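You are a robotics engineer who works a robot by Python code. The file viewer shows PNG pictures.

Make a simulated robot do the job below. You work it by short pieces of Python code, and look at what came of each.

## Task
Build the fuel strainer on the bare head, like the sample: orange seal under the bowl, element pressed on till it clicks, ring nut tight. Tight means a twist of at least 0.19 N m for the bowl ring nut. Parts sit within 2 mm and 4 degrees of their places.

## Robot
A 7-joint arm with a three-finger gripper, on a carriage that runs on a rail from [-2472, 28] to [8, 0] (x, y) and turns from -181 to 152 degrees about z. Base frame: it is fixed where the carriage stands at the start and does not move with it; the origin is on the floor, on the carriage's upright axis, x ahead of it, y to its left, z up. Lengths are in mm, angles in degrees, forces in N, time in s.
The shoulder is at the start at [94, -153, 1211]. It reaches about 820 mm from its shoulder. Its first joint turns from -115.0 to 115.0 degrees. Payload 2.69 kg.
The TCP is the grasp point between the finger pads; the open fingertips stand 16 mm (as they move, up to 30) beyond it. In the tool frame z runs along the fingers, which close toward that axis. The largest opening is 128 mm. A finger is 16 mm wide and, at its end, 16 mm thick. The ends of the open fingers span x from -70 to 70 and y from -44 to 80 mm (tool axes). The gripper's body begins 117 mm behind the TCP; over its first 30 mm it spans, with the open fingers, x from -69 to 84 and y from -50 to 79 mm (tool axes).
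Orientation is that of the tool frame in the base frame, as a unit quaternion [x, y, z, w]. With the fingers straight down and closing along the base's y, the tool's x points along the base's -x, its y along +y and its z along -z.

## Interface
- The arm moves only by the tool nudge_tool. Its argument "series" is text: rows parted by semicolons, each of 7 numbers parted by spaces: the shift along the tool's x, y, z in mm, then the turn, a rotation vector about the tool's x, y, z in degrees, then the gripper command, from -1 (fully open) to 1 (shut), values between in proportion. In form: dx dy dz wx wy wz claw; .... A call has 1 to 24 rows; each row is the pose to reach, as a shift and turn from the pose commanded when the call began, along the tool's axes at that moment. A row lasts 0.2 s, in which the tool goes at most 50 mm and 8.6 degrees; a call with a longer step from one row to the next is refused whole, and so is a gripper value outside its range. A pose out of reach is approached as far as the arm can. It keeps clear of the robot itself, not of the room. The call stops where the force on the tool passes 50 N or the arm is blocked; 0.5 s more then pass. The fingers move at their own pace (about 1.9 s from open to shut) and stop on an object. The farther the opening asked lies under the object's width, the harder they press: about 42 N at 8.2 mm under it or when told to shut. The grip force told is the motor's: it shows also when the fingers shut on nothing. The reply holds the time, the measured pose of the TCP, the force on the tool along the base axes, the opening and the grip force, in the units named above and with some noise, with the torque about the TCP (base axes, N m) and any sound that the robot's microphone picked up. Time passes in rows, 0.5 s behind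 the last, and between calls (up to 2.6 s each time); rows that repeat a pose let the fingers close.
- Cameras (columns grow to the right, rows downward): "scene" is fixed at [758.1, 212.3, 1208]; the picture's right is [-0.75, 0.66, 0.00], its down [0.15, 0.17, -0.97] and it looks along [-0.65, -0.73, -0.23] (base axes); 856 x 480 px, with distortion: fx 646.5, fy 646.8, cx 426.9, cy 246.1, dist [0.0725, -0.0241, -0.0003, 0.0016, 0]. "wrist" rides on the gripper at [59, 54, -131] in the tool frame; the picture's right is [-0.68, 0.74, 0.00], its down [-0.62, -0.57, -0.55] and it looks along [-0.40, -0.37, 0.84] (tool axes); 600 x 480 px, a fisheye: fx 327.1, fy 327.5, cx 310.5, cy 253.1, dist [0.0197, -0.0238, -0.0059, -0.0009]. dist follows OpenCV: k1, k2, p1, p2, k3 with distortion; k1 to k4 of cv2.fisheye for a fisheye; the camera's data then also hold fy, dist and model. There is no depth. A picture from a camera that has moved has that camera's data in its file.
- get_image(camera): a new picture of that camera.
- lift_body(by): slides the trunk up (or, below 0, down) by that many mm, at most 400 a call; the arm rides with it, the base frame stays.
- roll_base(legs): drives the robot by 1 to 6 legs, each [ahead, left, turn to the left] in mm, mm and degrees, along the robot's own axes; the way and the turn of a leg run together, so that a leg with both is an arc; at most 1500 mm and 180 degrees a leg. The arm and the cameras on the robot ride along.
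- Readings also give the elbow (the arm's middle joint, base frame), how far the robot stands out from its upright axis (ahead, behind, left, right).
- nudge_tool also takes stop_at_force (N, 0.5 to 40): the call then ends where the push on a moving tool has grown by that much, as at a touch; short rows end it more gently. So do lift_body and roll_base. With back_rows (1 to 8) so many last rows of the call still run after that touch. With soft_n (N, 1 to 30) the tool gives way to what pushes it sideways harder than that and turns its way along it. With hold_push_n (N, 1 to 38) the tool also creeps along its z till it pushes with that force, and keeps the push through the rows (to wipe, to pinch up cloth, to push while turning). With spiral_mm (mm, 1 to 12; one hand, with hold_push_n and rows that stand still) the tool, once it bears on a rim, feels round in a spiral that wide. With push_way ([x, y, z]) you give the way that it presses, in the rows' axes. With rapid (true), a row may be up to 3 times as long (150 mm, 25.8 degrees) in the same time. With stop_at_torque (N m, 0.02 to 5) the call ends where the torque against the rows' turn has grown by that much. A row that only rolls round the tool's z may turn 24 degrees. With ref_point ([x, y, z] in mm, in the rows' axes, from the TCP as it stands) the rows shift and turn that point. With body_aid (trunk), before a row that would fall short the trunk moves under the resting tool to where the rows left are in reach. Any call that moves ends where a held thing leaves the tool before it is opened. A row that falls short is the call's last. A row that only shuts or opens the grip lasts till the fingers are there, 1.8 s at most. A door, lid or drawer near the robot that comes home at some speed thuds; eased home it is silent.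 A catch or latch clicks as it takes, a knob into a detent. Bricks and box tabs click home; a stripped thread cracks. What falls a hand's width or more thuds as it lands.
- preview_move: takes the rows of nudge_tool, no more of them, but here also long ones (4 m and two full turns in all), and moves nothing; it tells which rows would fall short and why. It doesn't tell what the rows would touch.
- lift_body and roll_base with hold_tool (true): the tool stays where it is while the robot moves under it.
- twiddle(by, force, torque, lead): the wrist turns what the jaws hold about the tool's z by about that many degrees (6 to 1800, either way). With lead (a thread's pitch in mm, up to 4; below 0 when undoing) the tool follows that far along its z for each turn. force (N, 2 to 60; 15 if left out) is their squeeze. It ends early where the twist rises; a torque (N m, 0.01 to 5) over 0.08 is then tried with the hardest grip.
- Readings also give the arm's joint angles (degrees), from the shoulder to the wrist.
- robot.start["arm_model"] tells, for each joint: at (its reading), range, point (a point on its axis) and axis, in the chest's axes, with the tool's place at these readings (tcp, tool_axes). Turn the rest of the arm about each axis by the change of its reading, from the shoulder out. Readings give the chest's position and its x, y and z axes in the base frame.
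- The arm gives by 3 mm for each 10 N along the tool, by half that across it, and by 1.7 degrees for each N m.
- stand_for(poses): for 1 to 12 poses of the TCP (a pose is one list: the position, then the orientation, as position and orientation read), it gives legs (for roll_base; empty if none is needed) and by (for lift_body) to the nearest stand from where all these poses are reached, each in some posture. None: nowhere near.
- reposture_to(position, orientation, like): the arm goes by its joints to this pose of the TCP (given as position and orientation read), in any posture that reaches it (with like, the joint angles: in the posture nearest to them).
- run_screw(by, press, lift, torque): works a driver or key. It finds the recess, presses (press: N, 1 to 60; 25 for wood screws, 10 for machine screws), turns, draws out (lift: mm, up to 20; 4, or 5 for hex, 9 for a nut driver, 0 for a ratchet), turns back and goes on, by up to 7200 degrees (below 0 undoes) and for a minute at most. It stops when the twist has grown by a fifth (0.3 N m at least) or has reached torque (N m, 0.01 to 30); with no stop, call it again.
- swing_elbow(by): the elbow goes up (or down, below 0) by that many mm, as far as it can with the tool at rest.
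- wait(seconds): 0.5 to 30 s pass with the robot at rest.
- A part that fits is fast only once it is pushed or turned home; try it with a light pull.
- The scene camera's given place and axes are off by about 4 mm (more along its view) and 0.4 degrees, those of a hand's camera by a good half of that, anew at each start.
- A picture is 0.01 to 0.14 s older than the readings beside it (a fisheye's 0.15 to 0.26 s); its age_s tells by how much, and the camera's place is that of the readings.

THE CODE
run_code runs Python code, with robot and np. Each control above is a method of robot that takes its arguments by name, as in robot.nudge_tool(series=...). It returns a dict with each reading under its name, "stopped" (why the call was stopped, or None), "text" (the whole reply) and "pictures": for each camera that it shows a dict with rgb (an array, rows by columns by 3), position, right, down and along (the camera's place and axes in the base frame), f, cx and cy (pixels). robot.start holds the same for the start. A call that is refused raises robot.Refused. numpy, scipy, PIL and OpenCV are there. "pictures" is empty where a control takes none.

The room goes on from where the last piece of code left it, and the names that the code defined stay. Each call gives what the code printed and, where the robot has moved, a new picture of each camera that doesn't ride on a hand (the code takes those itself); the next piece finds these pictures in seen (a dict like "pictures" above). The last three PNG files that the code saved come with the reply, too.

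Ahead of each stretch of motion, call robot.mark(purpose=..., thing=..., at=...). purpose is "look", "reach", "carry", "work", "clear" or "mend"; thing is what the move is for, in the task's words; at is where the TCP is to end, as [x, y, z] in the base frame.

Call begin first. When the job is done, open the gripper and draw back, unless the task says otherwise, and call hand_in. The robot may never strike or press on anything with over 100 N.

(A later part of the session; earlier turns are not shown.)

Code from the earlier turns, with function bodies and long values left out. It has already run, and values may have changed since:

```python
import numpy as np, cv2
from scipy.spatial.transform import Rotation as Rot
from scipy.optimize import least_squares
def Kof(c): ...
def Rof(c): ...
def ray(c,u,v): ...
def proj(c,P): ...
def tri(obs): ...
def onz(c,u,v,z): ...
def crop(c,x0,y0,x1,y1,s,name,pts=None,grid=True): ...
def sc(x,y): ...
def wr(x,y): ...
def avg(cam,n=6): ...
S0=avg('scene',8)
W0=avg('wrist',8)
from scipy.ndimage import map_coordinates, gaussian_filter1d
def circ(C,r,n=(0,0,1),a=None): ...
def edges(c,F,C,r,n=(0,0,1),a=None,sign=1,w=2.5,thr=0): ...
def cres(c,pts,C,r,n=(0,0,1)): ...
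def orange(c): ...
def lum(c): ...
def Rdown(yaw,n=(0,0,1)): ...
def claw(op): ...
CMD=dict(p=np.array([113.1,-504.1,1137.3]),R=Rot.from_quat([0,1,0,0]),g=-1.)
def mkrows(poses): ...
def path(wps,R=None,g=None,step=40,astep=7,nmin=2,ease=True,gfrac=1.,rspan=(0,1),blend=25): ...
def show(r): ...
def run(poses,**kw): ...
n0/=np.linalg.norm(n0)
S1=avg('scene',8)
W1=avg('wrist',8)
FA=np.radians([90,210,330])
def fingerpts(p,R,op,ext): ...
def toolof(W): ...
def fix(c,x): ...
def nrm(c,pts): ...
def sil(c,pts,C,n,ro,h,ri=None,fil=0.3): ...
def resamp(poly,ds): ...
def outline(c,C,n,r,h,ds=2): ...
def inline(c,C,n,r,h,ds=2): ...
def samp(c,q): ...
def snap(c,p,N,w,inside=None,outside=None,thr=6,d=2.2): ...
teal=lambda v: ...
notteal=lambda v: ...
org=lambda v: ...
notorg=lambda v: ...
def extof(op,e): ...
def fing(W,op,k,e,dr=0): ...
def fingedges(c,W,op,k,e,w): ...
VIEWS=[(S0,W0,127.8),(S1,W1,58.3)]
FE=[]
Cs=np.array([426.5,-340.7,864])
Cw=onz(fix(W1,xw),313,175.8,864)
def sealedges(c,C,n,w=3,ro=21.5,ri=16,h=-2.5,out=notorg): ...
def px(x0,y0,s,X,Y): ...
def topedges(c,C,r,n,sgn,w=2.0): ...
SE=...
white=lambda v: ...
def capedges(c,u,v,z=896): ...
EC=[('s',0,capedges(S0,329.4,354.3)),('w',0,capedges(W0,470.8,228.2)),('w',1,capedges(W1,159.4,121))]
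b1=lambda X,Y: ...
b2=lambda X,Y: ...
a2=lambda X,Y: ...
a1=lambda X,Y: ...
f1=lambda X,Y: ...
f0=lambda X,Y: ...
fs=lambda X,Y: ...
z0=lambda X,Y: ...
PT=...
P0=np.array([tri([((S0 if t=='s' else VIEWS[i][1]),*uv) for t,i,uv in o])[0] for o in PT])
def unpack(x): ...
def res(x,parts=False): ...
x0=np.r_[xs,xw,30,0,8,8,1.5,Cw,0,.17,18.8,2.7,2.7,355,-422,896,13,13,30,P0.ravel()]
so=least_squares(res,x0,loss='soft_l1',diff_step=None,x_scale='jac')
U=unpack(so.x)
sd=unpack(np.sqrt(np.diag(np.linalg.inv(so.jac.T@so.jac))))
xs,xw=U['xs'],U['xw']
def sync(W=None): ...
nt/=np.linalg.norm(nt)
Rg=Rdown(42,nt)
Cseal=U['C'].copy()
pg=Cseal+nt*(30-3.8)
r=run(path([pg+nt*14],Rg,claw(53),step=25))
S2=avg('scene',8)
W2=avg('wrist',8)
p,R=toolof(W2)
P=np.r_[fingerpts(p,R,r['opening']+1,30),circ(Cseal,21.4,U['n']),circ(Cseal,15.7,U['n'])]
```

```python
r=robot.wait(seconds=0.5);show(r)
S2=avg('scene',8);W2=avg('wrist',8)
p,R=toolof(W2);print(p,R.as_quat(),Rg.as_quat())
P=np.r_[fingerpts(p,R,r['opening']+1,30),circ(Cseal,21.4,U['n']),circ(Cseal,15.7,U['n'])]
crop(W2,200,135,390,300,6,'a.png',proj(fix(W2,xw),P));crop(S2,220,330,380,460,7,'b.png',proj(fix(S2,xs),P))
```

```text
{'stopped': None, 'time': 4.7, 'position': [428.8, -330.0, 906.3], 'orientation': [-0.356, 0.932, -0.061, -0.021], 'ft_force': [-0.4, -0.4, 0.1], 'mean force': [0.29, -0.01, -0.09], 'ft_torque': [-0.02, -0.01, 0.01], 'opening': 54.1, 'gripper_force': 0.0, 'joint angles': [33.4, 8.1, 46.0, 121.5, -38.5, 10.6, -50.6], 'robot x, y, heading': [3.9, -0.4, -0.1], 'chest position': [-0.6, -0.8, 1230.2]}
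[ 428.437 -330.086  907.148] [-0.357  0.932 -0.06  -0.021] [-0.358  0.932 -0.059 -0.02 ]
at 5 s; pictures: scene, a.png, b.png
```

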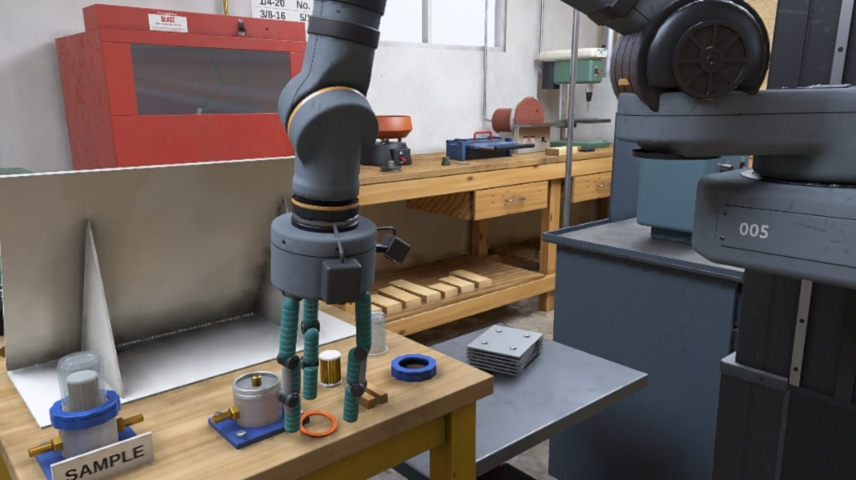

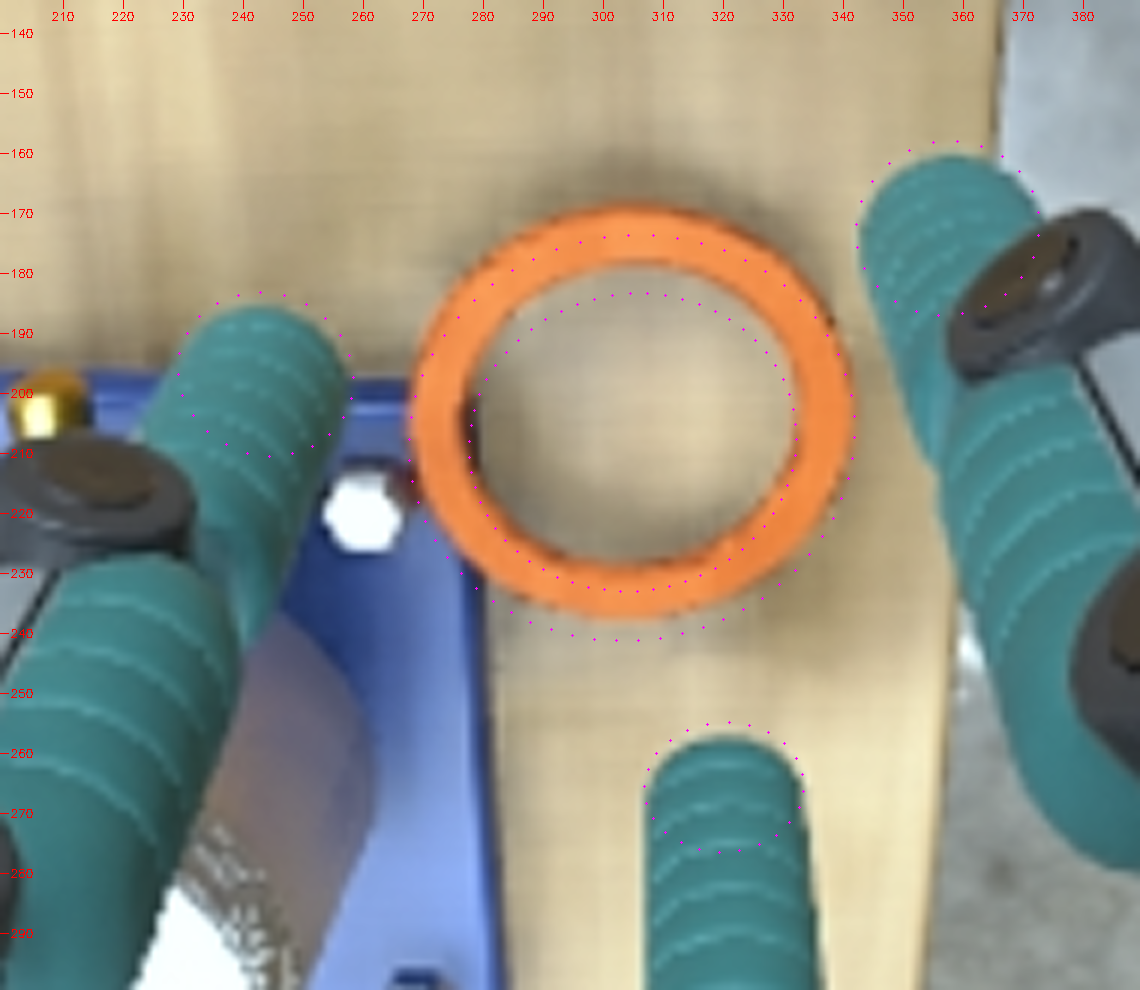

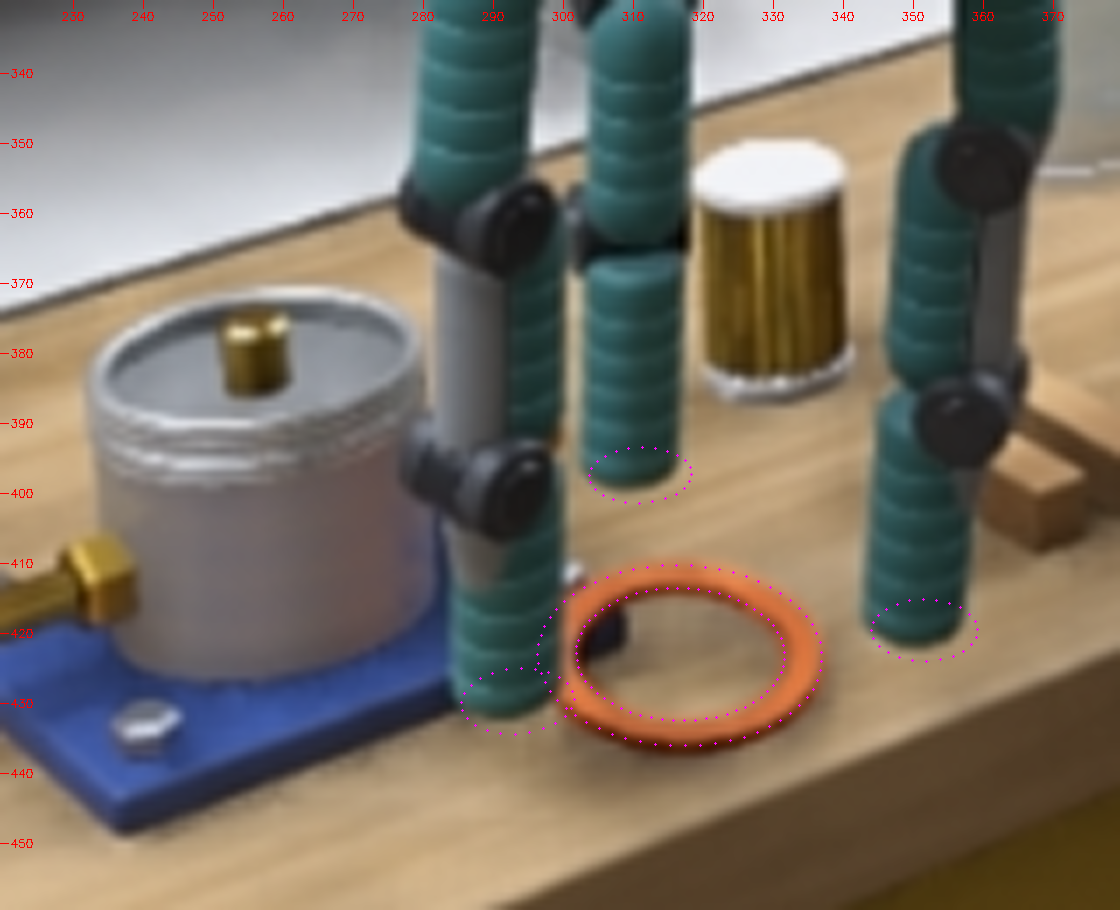

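```python
class BA:
    def __init__(s): s.v={};s.pr={};s.f={}
    def par(s,k,v,sd=None):
        s.v[k]=np.atleast_1d(np.array(v,float))
        if sd is not None: s.pr[k]=(s.v[k].copy(),np.ones(len(s.v[k]))*sd)
    def add(s,name,keys,fn): s.f[name]=(keys,fn)
    def solve(s,free=None,it=30):
        ks=[k for k in s.v if free is None or k in free];ix={};n=0
        for k in ks: ix[k]=slice(n,n+len(s.v[k]));n+=len(s.v[k])
        fs=[f for f in s.f.values() if any(k in ix for k in f[0])]
        for _ in range(it):
            H=np.eye(n)*1e-6;g=np.zeros(n)
            for k in ks:
                if k in s.pr: m,sd=s.pr[k];H[ix[k],ix[k]]+=np.diag(1/sd**2);g[ix[k]]+=(s.v[k]-m)/sd**2
            for keys,fn in fs:
                r=fn(s.v);w=1/np.sqrt(1+r*r);J=[];I=[]
                for k in keys:
                    if k not in ix: continue
                    for j in range(len(s.v[k])):
                        e=1e-4 if k.startswith('n') else 5e-3;s.v[k][j]+=e;J.append((fn(s.v)-r)/e);s.v[k][j]-=e;I.append(ix[k].start+j)
                J=np.array(J);H[np.ix_(I,I)]+=(J*w)@J.T;g[I]+=J@(w*r)
            d=-np.linalg.solve(H,g)
            for k in ks: s.v[k]+=d[ix[k]]
            if np.abs(d).max()<.02: break
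        c=np.sqrt(np.diag(np.linalg.inv(H)));s.sd={k:c[ix[k]] for k in ks}
    def rep(s,*ks):
        for k in ks: print(k,s.v[k],'+-',s.sd.get(k))
    def rms(s,sub=''): print({k:round(float(np.sqrt((f(s.v)**2).mean())),2) for k,(_,f) in s.f.items() if sub in k})
def moved(W,d):
    p,R=toolof(W);Q=Rot.from_rotvec(d[3:],degrees=True);o=dict(W);o['position']=p+d[:3]+Q.apply(W['position']-p)
    o['right'],o['down'],o['along']=(Q.as_matrix()@Rof(W)).T;return o
WV={0:W0,1:W1,2:W2};B=BA()
B.par('xs',np.zeros(6),[3,3,5,.3,.3,.3]);B.par('xw',np.zeros(6),[1.7,1.7,2.5,.2,.2,.2]);B.v['xs'][:]=xs;B.v['xw'][:]=xw
B.par('fg',[30,0,8,8,2,30],[.3,.4,.3,.3,.7,.7])
for i,s_ in {0:.3,1:3,'1s':1,2:.3}.items(): B.par(f'd{i}',np.zeros(6),[s_]*3+[s_*.15]*3)
def cam(v,t,i): return fix(S0,v['xs']) if t=='s' else fix(moved(WV[i],v[f'd{i}']),v['xw'])
def ck(t,i): return ['xs'] if t=='s' else ['xw',f'd{i}']
def addfing(i,t,k,d,op,dk=None):
    if len(d)<3: return
    dk=dk or f'd{i}'
    def fn(v):
        g=v['fg'];W=moved(WV[i],v[dk]) if t=='s' else WV[i];C,n=fing(W,op,k,g[5] if i==0 else g[0],g[1])
        return sil(cam(v,t,i) if t=='s' else fix(W,v['xw']),d,C,n,g[2+int(t=='w')],35,fil=g[4])/(1.2 if i==0 and t=='w' else .7)
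    B.add(f'f{t}{i}_{k}',['fg']+(['xs',dk] if t=='s' else ['xw']),fn)
for i,t,k,d in FE: addfing(i,t,k,d,[127.8,58.7][i],'d1s' if (i,t)==(1,'s') else None)
for k in range(3):
    addfing(2,'s',k,fingedges(fix(S2,xs),moved(W2,np.array([1.5,-1,1,0,0,0])),54.1,k,30,3),54.1);addfing(2,'w',k,fingedges(fix(W2,xw),W2,54.1,k,30,4),54.1)
B.par('seal',U['C']);B.par('nseal',U['n'][:2]);B.par('sealr',[18.6,2.9,2.8]);B.par('E',U['E']);B.par('Er',[13.5,13])
C2=onz(fix(W2,xw),304.5,203.5,868)
SE.append(('w',2,topedges(fix(W2,xw),C2,21.4,U['n'],1),topedges(fix(W2,xw),C2,15.8,U['n'],-1)))
EC.append(('w',2,capedges(fix(W2,xw),124.5,98.3,899)))
def addseal(t,i,o,n_,key='seal'):
    def fn(v):
        c=cam(v,t,i);n=np.r_[v['n'+key],1];rm=v['sealr'][0];hw=v['sealr'][1+int(t=='w')]
        return np.r_[cres(c,o,v[key],rm+hw,n),cres(c,n_,v[key],rm-hw,n)]/1.2
    B.add(f'{key}{t}{i}',ck(t,i)+[key,'n'+key,'sealr'],fn)
for a in SE: addseal(*a)
def addcap(t,i,d,key='E'): B.add(f'{key}cap{t}{i}',ck(t,i)+[key,'Er'],lambda v:sil(cam(v,t,i),d,v[key],(0,0,1),v['Er'][int(t=='w')],-2)/.9)
for a in EC: addcap(*a)
f2=lambda X,Y:('w',2,px(0,0,2,X-1,Y));c2=lambda X,Y:('w',2,px(200,135,6,X,Y))
for j,o in {0:f2(612,69),1:f2(613,106),2:f2(614,138),3:f2(614,177),4:f2(432,185),7:f2(211,637),8:f2(63,123),9:c2(363,514),10:f2(540,606),11:f2(358,433)}.items(): PT[j].append(o)
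def addpt(j,t,i,uv,sd=.7): B.add(f'p{j}{t}{i}',ck(t,i)+[f'P{j}'],lambda v:(proj(cam(v,t,i),v[f'P{j}'])[0]-uv)/sd)
for j,o in enumerate(PT):
    B.par(f'P{j}',U['P'][j])
    for a in o: addpt(j,*a)
B.solve();B.rep(*B.v);B.rms()
```

```text
xs [ 0.977 -0.504 -1.845  0.046  0.     0.056] +- [1.392 1.589 1.368 0.105 0.092 0.097]
xw [ 1.774  0.11   1.734 -0.008  0.162  0.062] +- [0.283 0.383 0.453 0.081 0.09  0.045]
fg [30.055  0.135  7.676  7.82   2.777 29.699] +- [0.274 0.07  0.067 0.031 0.514 0.321]
d0 [ 0.095  0.027 -0.135  0.001  0.005 -0.003] +- [0.282 0.285 0.288 0.044 0.042 0.043]
d1 [-1.927  0.281 -0.247 -0.117  0.235 -0.612] +- [0.454 0.435 0.458 0.225 0.203 0.112]
d1s [-0.893  0.937 -0.716  0.023  0.004 -0.067] +- [0.518 0.745 0.497 0.14  0.137 0.122]
d2 [ 0.007 -0.106  0.203 -0.007  0.004  0.009] +- [0.273 0.279 0.278 0.044 0.044 0.043]
seal [ 427.888 -336.764  866.737] +- [0.301 0.298 0.516]
nseal [-0.022  0.21 ] +- [0.009 0.01 ]
sealr [18.563  3.048  2.787] +- [0.057 0.152 0.038]
E [ 356.066 -420.82   898.707] +- [0.296 0.406 0.554]
Er [13.237 13.107] +- [0.356 0.071]
P0 [ 335.178 -334.059  871.81 ] +- [0.413 0.441 1.07 ]
P1 [ 344.621 -333.992  872.375] +- [0.402 0.433 1.046]
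P2 [ 352.636 -333.965  872.198] +- [0.397 0.435 1.027]
P3 [ 362.337 -334.036  872.471] +- [0.394 0.431 1.003]
P4 [ 361.961 -381.371  871.82 ] +- [0.405 0.626 1.099]
P5 [ 188.965 -302.559  859.281] +- [0.875 0.905 1.037]
P6 [ 221.225 -531.326  862.447] +- [0.794 0.946 1.097]
P7 [ 640.755 -539.382  859.876] +- [0.893 1.373 1.136]
P8 [ 305.33  -544.002  862.81 ] +- [0.614 1.083 0.994]
P9 [ 435.549 -362.147  873.199] +- [0.512 0.503 0.89 ]
P10 [ 500.955 -362.847  872.184] +- [0.601 0.541 0.797]
P11 [ 433.881 -415.729  873.979] +- [0.995 1.088 1.726]
{'fs0_0': 1.69, 'fw0_0': 0.34, 'fs0_1': 0.73, 'fw0_1': 0.29, 'fs0_2': 0.19, 'fw0_2': 0.41, 'fs1_0': 0.18, 'fw1_0': 0.54, 'fs1_1': 0.26, 'fw1_1': 0.54, 'fs1_2': 0.23, 'fw1_2': 0.75, 'fs2_0': 0.26, 'fw2_0': 0.4, 'fs2_1': 0.85, 'fw2_1': 0.38, 'fs2_2': 0.25, 'fw2_2': 0.86, 'seals1': 0.24, 'sealw1': 0.2, 'sealw2': 0.23, 'Ecaps0': 0.39, 'Ecapw0': 0.26, 'Ecapw1': 0.28, 'Ecapw2': 0.25, 'p0w1': 0.26, 'p0s0': 0.13, 'p0w2': 0.22, 'p1w1': 0.32, 'p1s0': 0.09, 'p1w2': 0.19, 'p2w1': 0.17, 'p2s0': 0.46, 'p2w2': 0.3, 'p3w1': 0.16, 'p3s0': 0.27, 'p3w2': 0.23, 'p4w1': 0.28, 'p4s0': 0.16, 'p4w2': 0.23, 'p5s0': 0.1, 'p5w0': 0.11, 'p6s0': 0.65, 'p6w0': 0.49, 'p6w1': 0.12, 'p7s0': 0.4, 'p7w0': 1.81, 'p7w1': 1.45, 'p7w2': 60.93, 'p8s0': 0.7, 'p8w0': 0.42, 'p8w1': 0.22, 'p8w2': 0.6, 'p9s0': 0.43, 'p9w1': 0.34, 'p9w2': 0.37, 'p10s0': 0.11, 'p10w1': 0.81, 'p10w2': 0.7, 'p11w0': 0.27, 'p11w1': 1.33, 'p11w2': 0.89}
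at 5 s; pictures: none, as the robot has not moved
```

```python
del B.f['p7w2'];B.solve();xs,xw=B.v['xs'].copy(),B.v['xw'].copy();Cseal=B.v['seal'].copy();nseal=np.r_[B.v['nseal'],1]
sync(W2)
pg=Cseal+[0,-.2,0]+nt*(30-4.3)
robot.mark(purpose='reach',thing='orange seal',at=pg.round(1).tolist())
ps=[(pg+nt*h,CMD['R'],CMD['g']) for h in (10,6,3.5,2,1,0)]
r=run(ps,stop_at_force=2)
S3=avg('scene',6);W3=avg('wrist',6);print(toolof(W3)[0])
crop(W3,200,135,390,300,6,'a.png');crop(S3,220,330,380,460,7,'b.png')
```

```text
actual [ 428.437 -330.086  907.148] vs cmd [ 0.156 -0.464  0.557] [-0.042 -0.032 -0.049]
{'stopped': "stopped in row 6: the force on the tool changed by as much as was asked; the commanded pose now lies on the row's line, as far along as the tool got", 'time': 6.5, 'position': [428.3, -334.9, 893.6], 'orientation': [-0.356, 0.932, -0.059, -0.021], 'ft_force': [-0.1, -0.3, -0.4], 'ft_torque': [0.04, 0.01, 0.04], 'opening': 54.1, 'gripper_force': 0.0, 'joint angles': [31.6, 11.2, 48.7, 120.2, -43.9, 9.1, -45.8], "joints allow a turn about the tool's z of": [280.0, -130.0], 'robot x, y, heading': [3.9, -0.4, -0.1], 'chest position': [-0.6, -0.7, 1230.1], 'stopped in row 6': "the force on the tool changed by as much as was asked; the commanded pose now lies on the row's line, as far along as the tool got"}
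[ 427.265 -332.574  894.439]
at 6 s; pictures: scene, a.png, b.png
```

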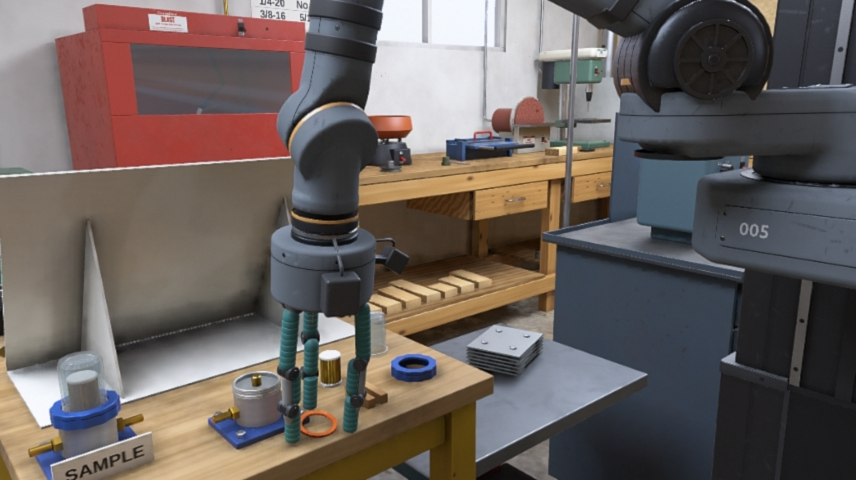

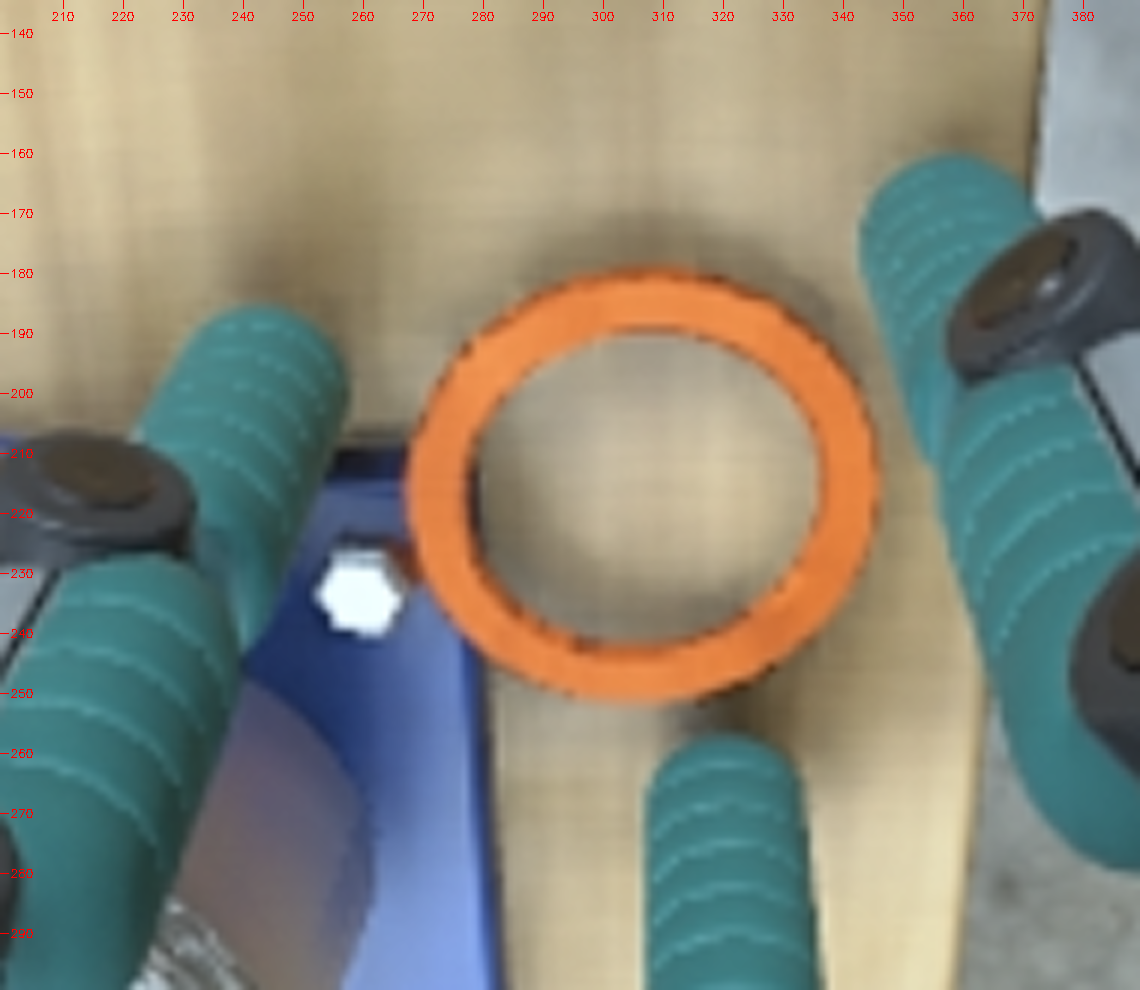

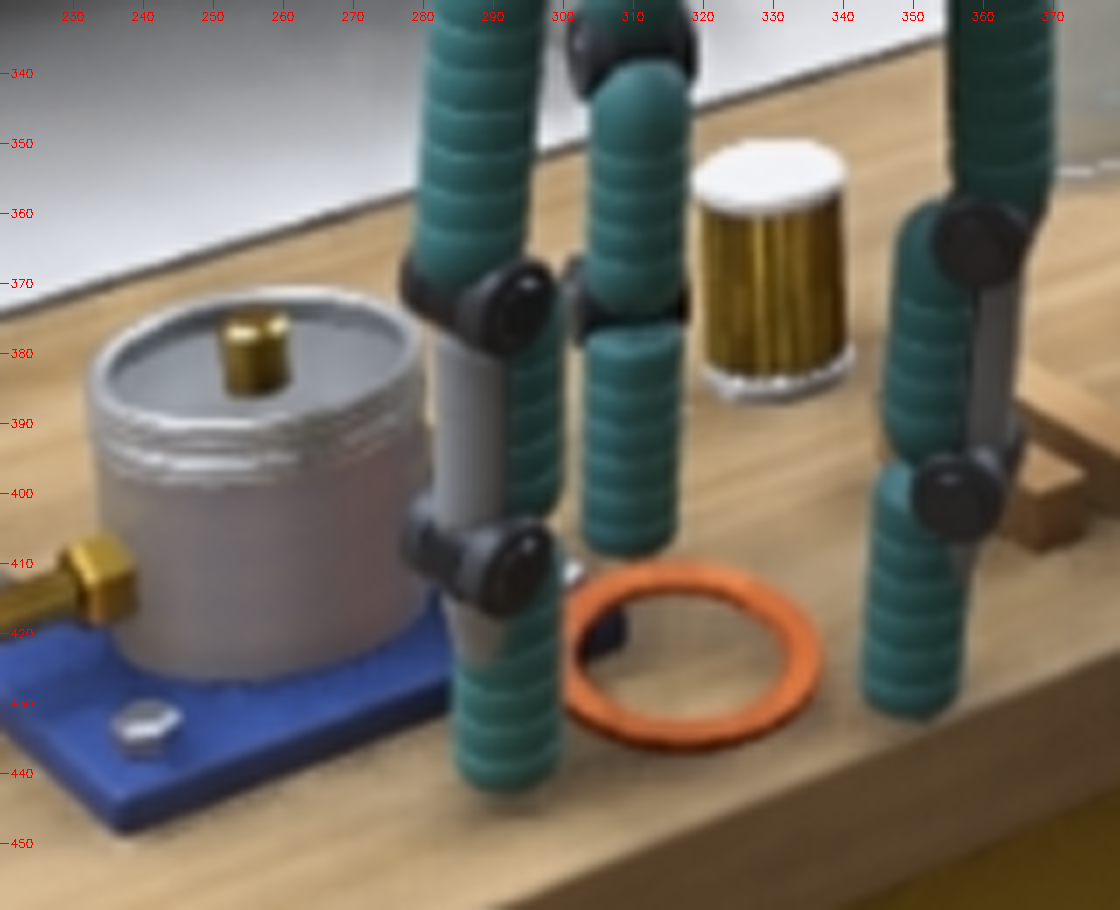

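```python
WV[3]=W3;B.par('d3',np.zeros(6),[.7]*3+[.1]*3);B.par('d3s',np.zeros(6),[.4]*3+[.06]*3)
for k in range(3): addfing(3,'s',k,fingedges(fix(S3,xs),W3,54.1,k,29.5,2.5),54.1,'d3s')
C3=onz(fix(W3,xw),306.5,216,866.7)
addseal('w',3,topedges(fix(W3,xw),C3,21.4,nseal,1),topedges(fix(W3,xw),C3,15.8,nseal,-1));addpt(9,'w',3,px(200,135,6,359,593))
B.solve();B.rep('xs','xw','fg','d3','d3s','seal','nseal');xs,xw=B.v['xs'].copy(),B.v['xw'].copy();Cseal=B.v['seal'].copy();nseal=np.r_[B.v['nseal'],1]
for dk in('d3','d3s'):
    p,R=toolof(moved(W3,B.v[dk]));c=R.inv().apply(Cseal-p);n=R.inv().apply(nseal);print(p,c,[round(29.9-(c[2]-(n[0]*np.cos(a)+n[1]*np.sin(a))*21.4/n[2]),2) for a in FA],fingerpts(p,R,54,29.9)[:,2].min())
```

```text
xs [ 0.982 -0.807 -1.907  0.03   0.006  0.043] +- [1.379 1.544 1.289 0.102 0.092 0.093]
xw [1.646 0.165 1.724 0.012 0.203 0.077] +- [0.279 0.373 0.444 0.079 0.089 0.045]
fg [30.058  0.14   7.633  7.823  2.761 29.695] +- [0.274 0.068 0.058 0.031 0.5   0.321]
d3 [-0.1   -0.484 -0.215 -0.001  0.01  -0.004] +- [0.293 0.267 0.411 0.099 0.099 0.1  ]
d3s [ 0.181 -0.07  -0.05   0.001  0.002  0.012] +- [0.28  0.338 0.299 0.06  0.06  0.058]
seal [ 427.79  -336.662  866.797] +- [0.252 0.265 0.485]
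nseal [-0.026  0.212] +- [0.007 0.008]
[ 427.165 -333.058  894.224] [-0.256 -0.394 27.665] [np.float64(0.64), np.float64(2.26), np.float64(3.8)] 860.1372620797124
[ 427.446 -332.644  894.389] [ 0.22  -0.493 27.88 ] [np.float64(0.43), np.float64(2.04), np.float64(3.59)] 860.3003467054848
at 6 s; pictures: none, as the robot has not moved
```

```python
sync(W3)
nt=np.array([-.005,.075,1]);nt/=np.linalg.norm(nt);Rg=Rdown(39,nt)
pg=np.array([427.8,-336.8,865.6])+nt*26.9
robot.mark(purpose='reach',thing='orange seal',at=pg.round(1).tolist())
ps=path([pg],Rg,claw(46),nmin=2)
r=run(ps)
r=run([(pg,Rg,claw(46))]*3,hold_push_n=2)
S4=avg('scene',6);W4=avg('wrist',6);print(toolof(W4)[0])
crop(W4,200,135,390,300,6,'a.png');crop(S4,220,330,380,460,7,'b.png')
```

```text
actual [ 427.265 -332.574  894.439] vs cmd [-1.035  2.326  0.839] [-0.049 -0.186  0.137]
{'stopped': None, 'time': 7.2, 'position': [426.3, -336.9, 892.5], 'orientation': [-0.334, 0.942, -0.035, -0.012], 'ft_force': [-1.1, -1.7, 1.7], 'ft_torque': [0.01, 0.04, 0.04], 'opening': 46.0, 'gripper_force': 0.5, 'joint angles': [39.9, 1.1, 49.4, 117.6, -20.8, 12.2, -65.6], "joints allow a turn about the tool's z of": [270.0, -110.0], 'robot x, y, heading': [3.9, -0.4, -0.1], 'chest position': [-1.0, -0.8, 1230.2]}
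{'stopped': None, 'time': 7.9, 'position': [426.3, -336.8, 892.5], 'orientation': [-0.334, 0.942, -0.036, -0.012], 'ft_force': [0.1, -0.9, 0.9], 'mean force': [-0.8, -0.08, 1.65], 'ft_torque': [0.06, 0.06, 0.01], 'opening': 46.0, 'gripper_force': 0.1, 'joint angles': [39.9, 1.2, 49.4, 117.7, -21.0, 12.1, -65.5], "joints allow a turn about the tool's z of": [270.0, -110.0], 'robot x, y, heading': [3.9, -0.4, -0.1], 'chest position': [-0.8, -0.8, 1230.2]}
[ 427.586 -337.119  892.975]
at 8 s; pictures: scene, a.png, b.png
```

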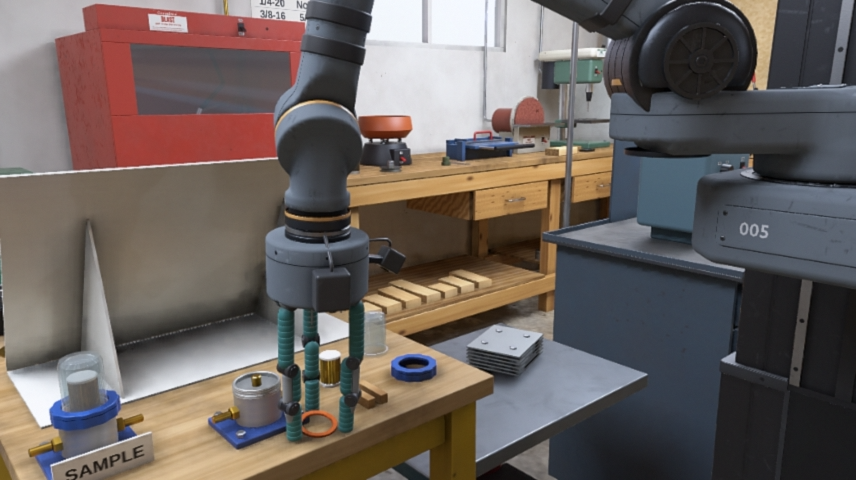

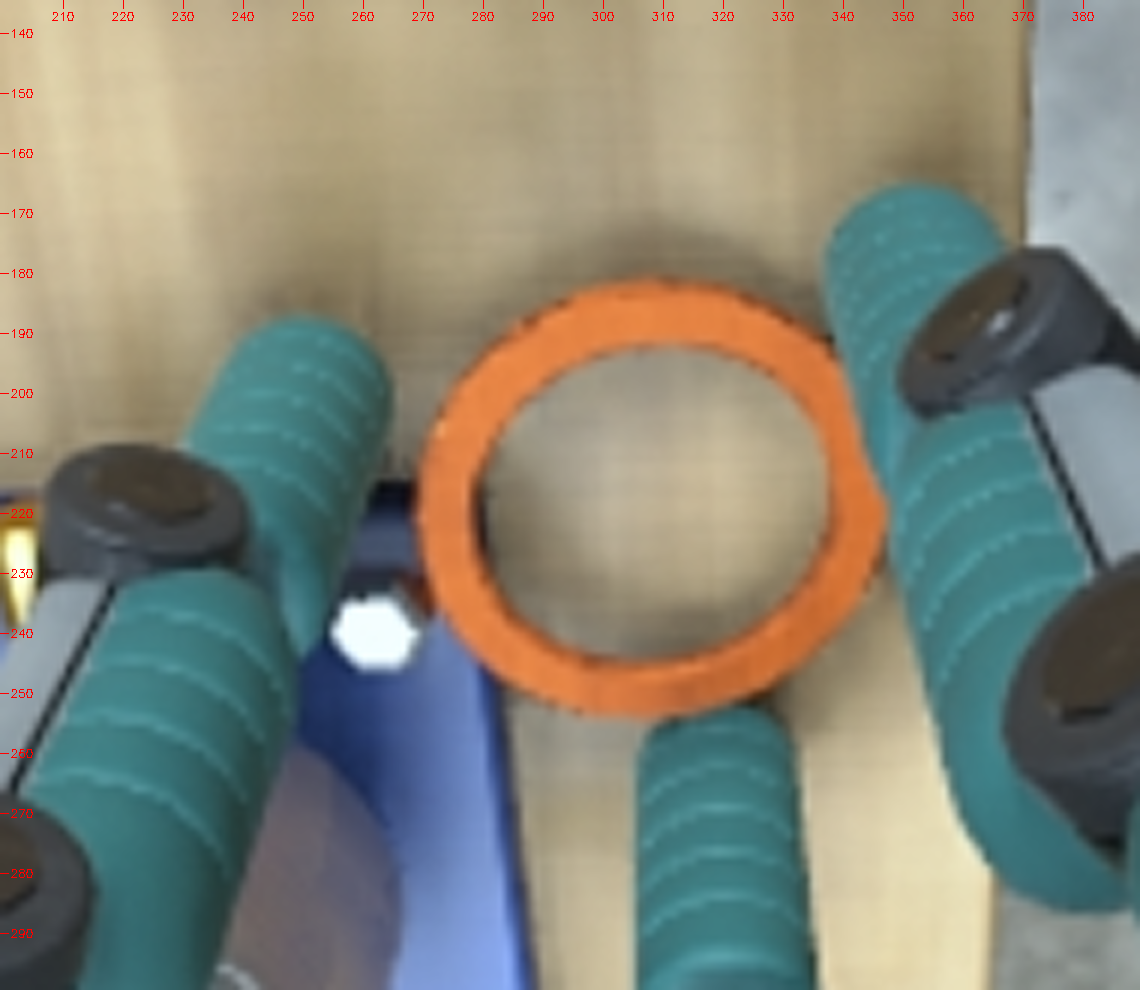

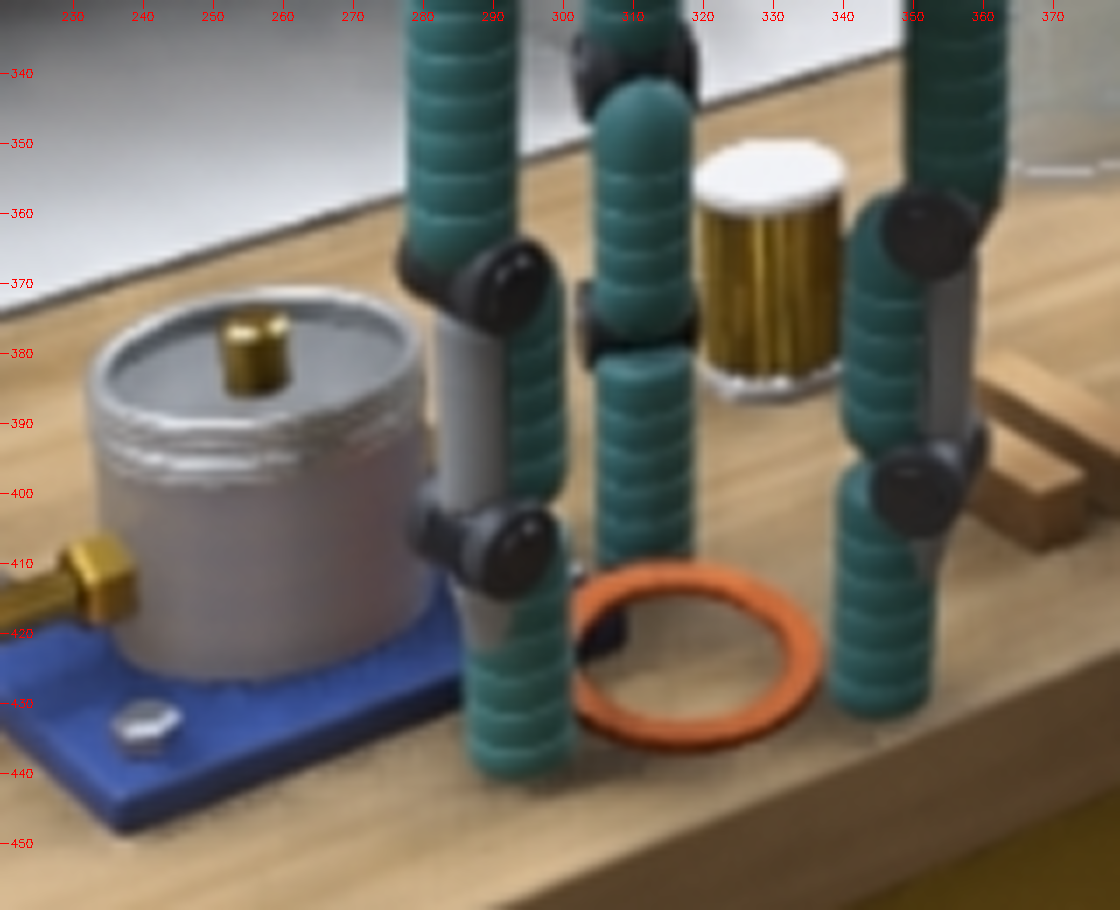

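```python
sync(W4)
r=run([(CMD['p'],CMD['R'],claw(39.5))])
S5=avg('scene',6);W5=avg('wrist',6);print(toolof(W5)[0])
crop(W5,200,135,390,300,6,'a.png');crop(S5,220,330,380,460,7,'b.png')
```

```text
actual [ 427.586 -337.119  892.975] vs cmd [ 1.286 -0.319  0.475] [ 0.042 -0.097 -0.07 ]
{'stopped': None, 'time': 8.5, 'position': [426.8, -333.6, 891.4], 'orientation': [-0.334, 0.942, -0.035, -0.013], 'ft_force': [-1.4, 2.0, 3.9], 'mean force': [-1.12, -0.24, 2.36], 'ft_torque': [0.1, 0.08, 0.03], 'opening': 42.0, 'gripper_force': 11.2, 'joint angles': [39.8, 1.1, 49.5, 117.6, -20.9, 12.3, -65.6], "joints allow a turn about the tool's z of": [270.0, -110.0], 'robot x, y, heading': [3.9, -0.4, -0.1], 'chest position': [-1.0, -0.6, 1230.2]}
[ 427.014 -335.027  892.818]
at 9 s; pictures: scene, a.png, b.png
```

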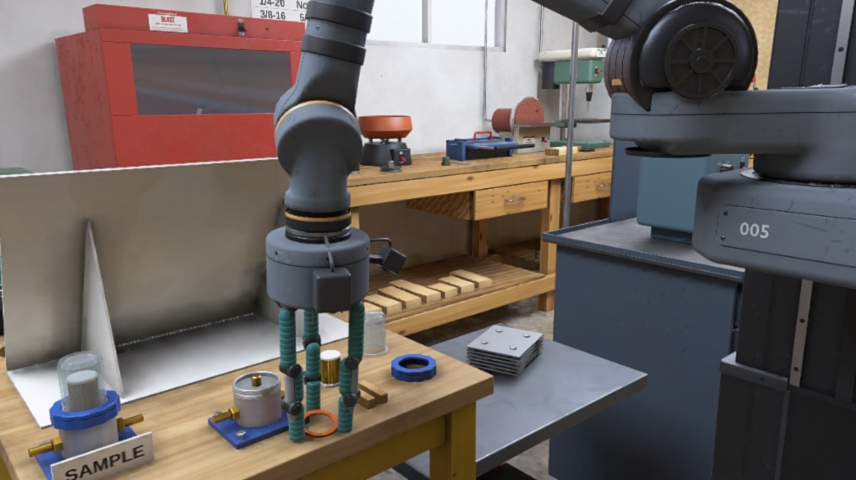

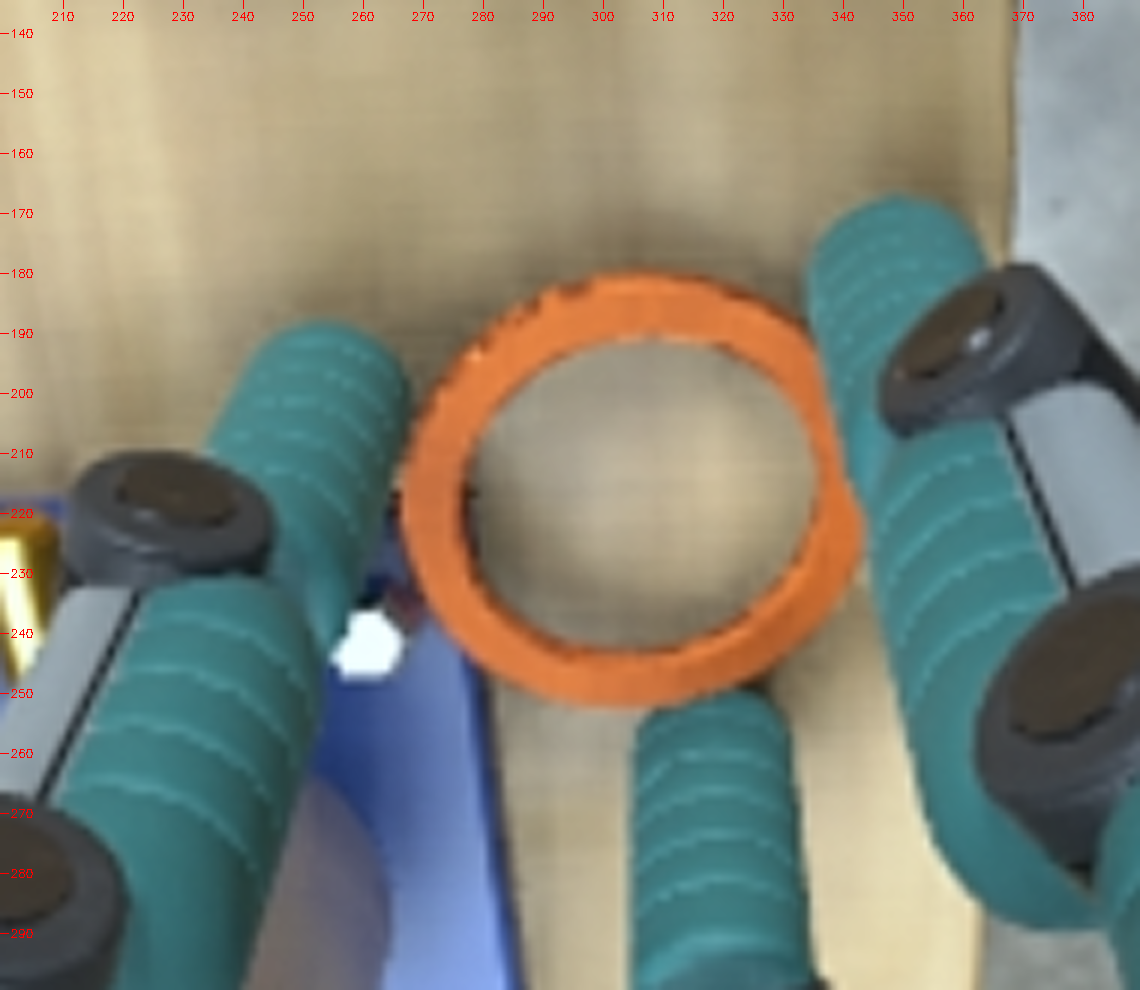

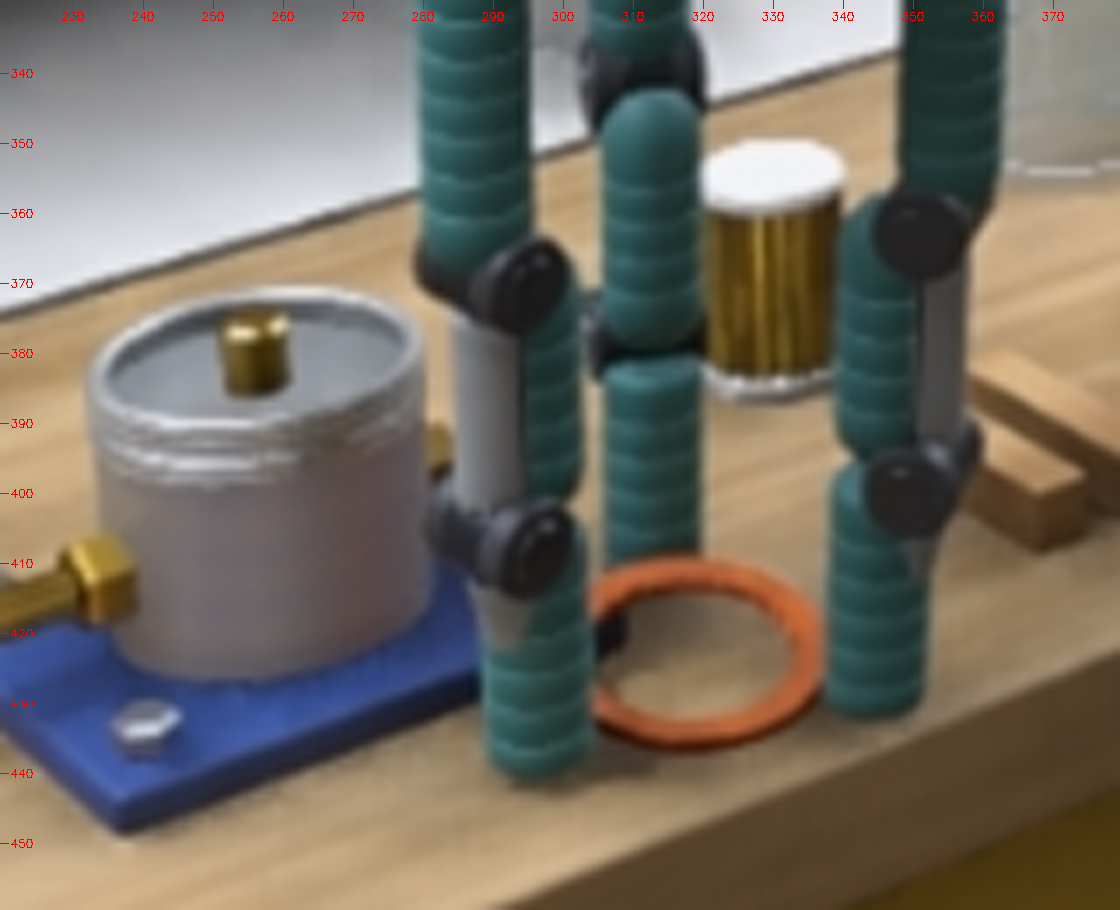

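```python
sync(W5)
print(onz(fix(S0,xs),256.2,380.3,909.5))
H=np.array([468.,-390.,909.5])
robot.mark(purpose='carry',thing='orange seal',at=[468,-390,940])
r=run(path([CMD['p']+[0,2,66],[468,-390,956]],Rdown(39),step=18,blend=22))
r=robot.wait(seconds=.5);show(r)
S6=avg('scene',6);W6=avg('wrist',6);print(toolof(W6)[0])
crop(W6,200,135,390,300,6,'a.png');crop(S6,180,310,340,450,7,'b.png');crop(W6,0,0,600,480,2,'c.png')
```

```text
actual [ 427.014 -335.027  892.818] vs cmd [-0.571  2.092 -0.157] [0.151 0.228 0.179]
[ 467.8 -390.2  909.5]
{'stopped': None, 'time': 10.6, 'position': [468.8, -389.0, 954.2], 'orientation': [-0.334, 0.942, -0.002, 0.0], 'ft_force': [0.2, 0.0, -0.3], 'ft_torque': [0.01, -0.01, 0.02], 'opening': 42.4, 'gripper_force': 10.5, 'joint angles': [45.8, -2.9, 47.8, 94.6, -11.4, 43.4, -93.2], "joints allow a turn about the tool's z of": [280.0, -80.0], 'robot x, y, heading': [3.9, -0.4, -0.1], 'chest position': [-0.4, -1.0, 1230.2]}
{'stopped': None, 'time': 11.1, 'position': [468.7, -389.1, 954.6], 'orientation': [-0.335, 0.942, -0.004, 0.002], 'ft_force': [0.5, -0.5, 0.0], 'mean force': [0.16, -0.06, -0.26], 'ft_torque': [0.0, 0.01, 0.01], 'opening': 42.4, 'gripper_force': 10.1, 'joint angles': [45.8, -2.9, 47.6, 95.0, -11.3, 42.9, -93.0], 'robot x, y, heading': [3.9, -0.4, -0.1], 'chest position': [-0.5, -0.8, 1230.2]}
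[ 466.407 -389.889  954.939]
at 11 s; pictures: scene, a.png, b.png, c.png
```

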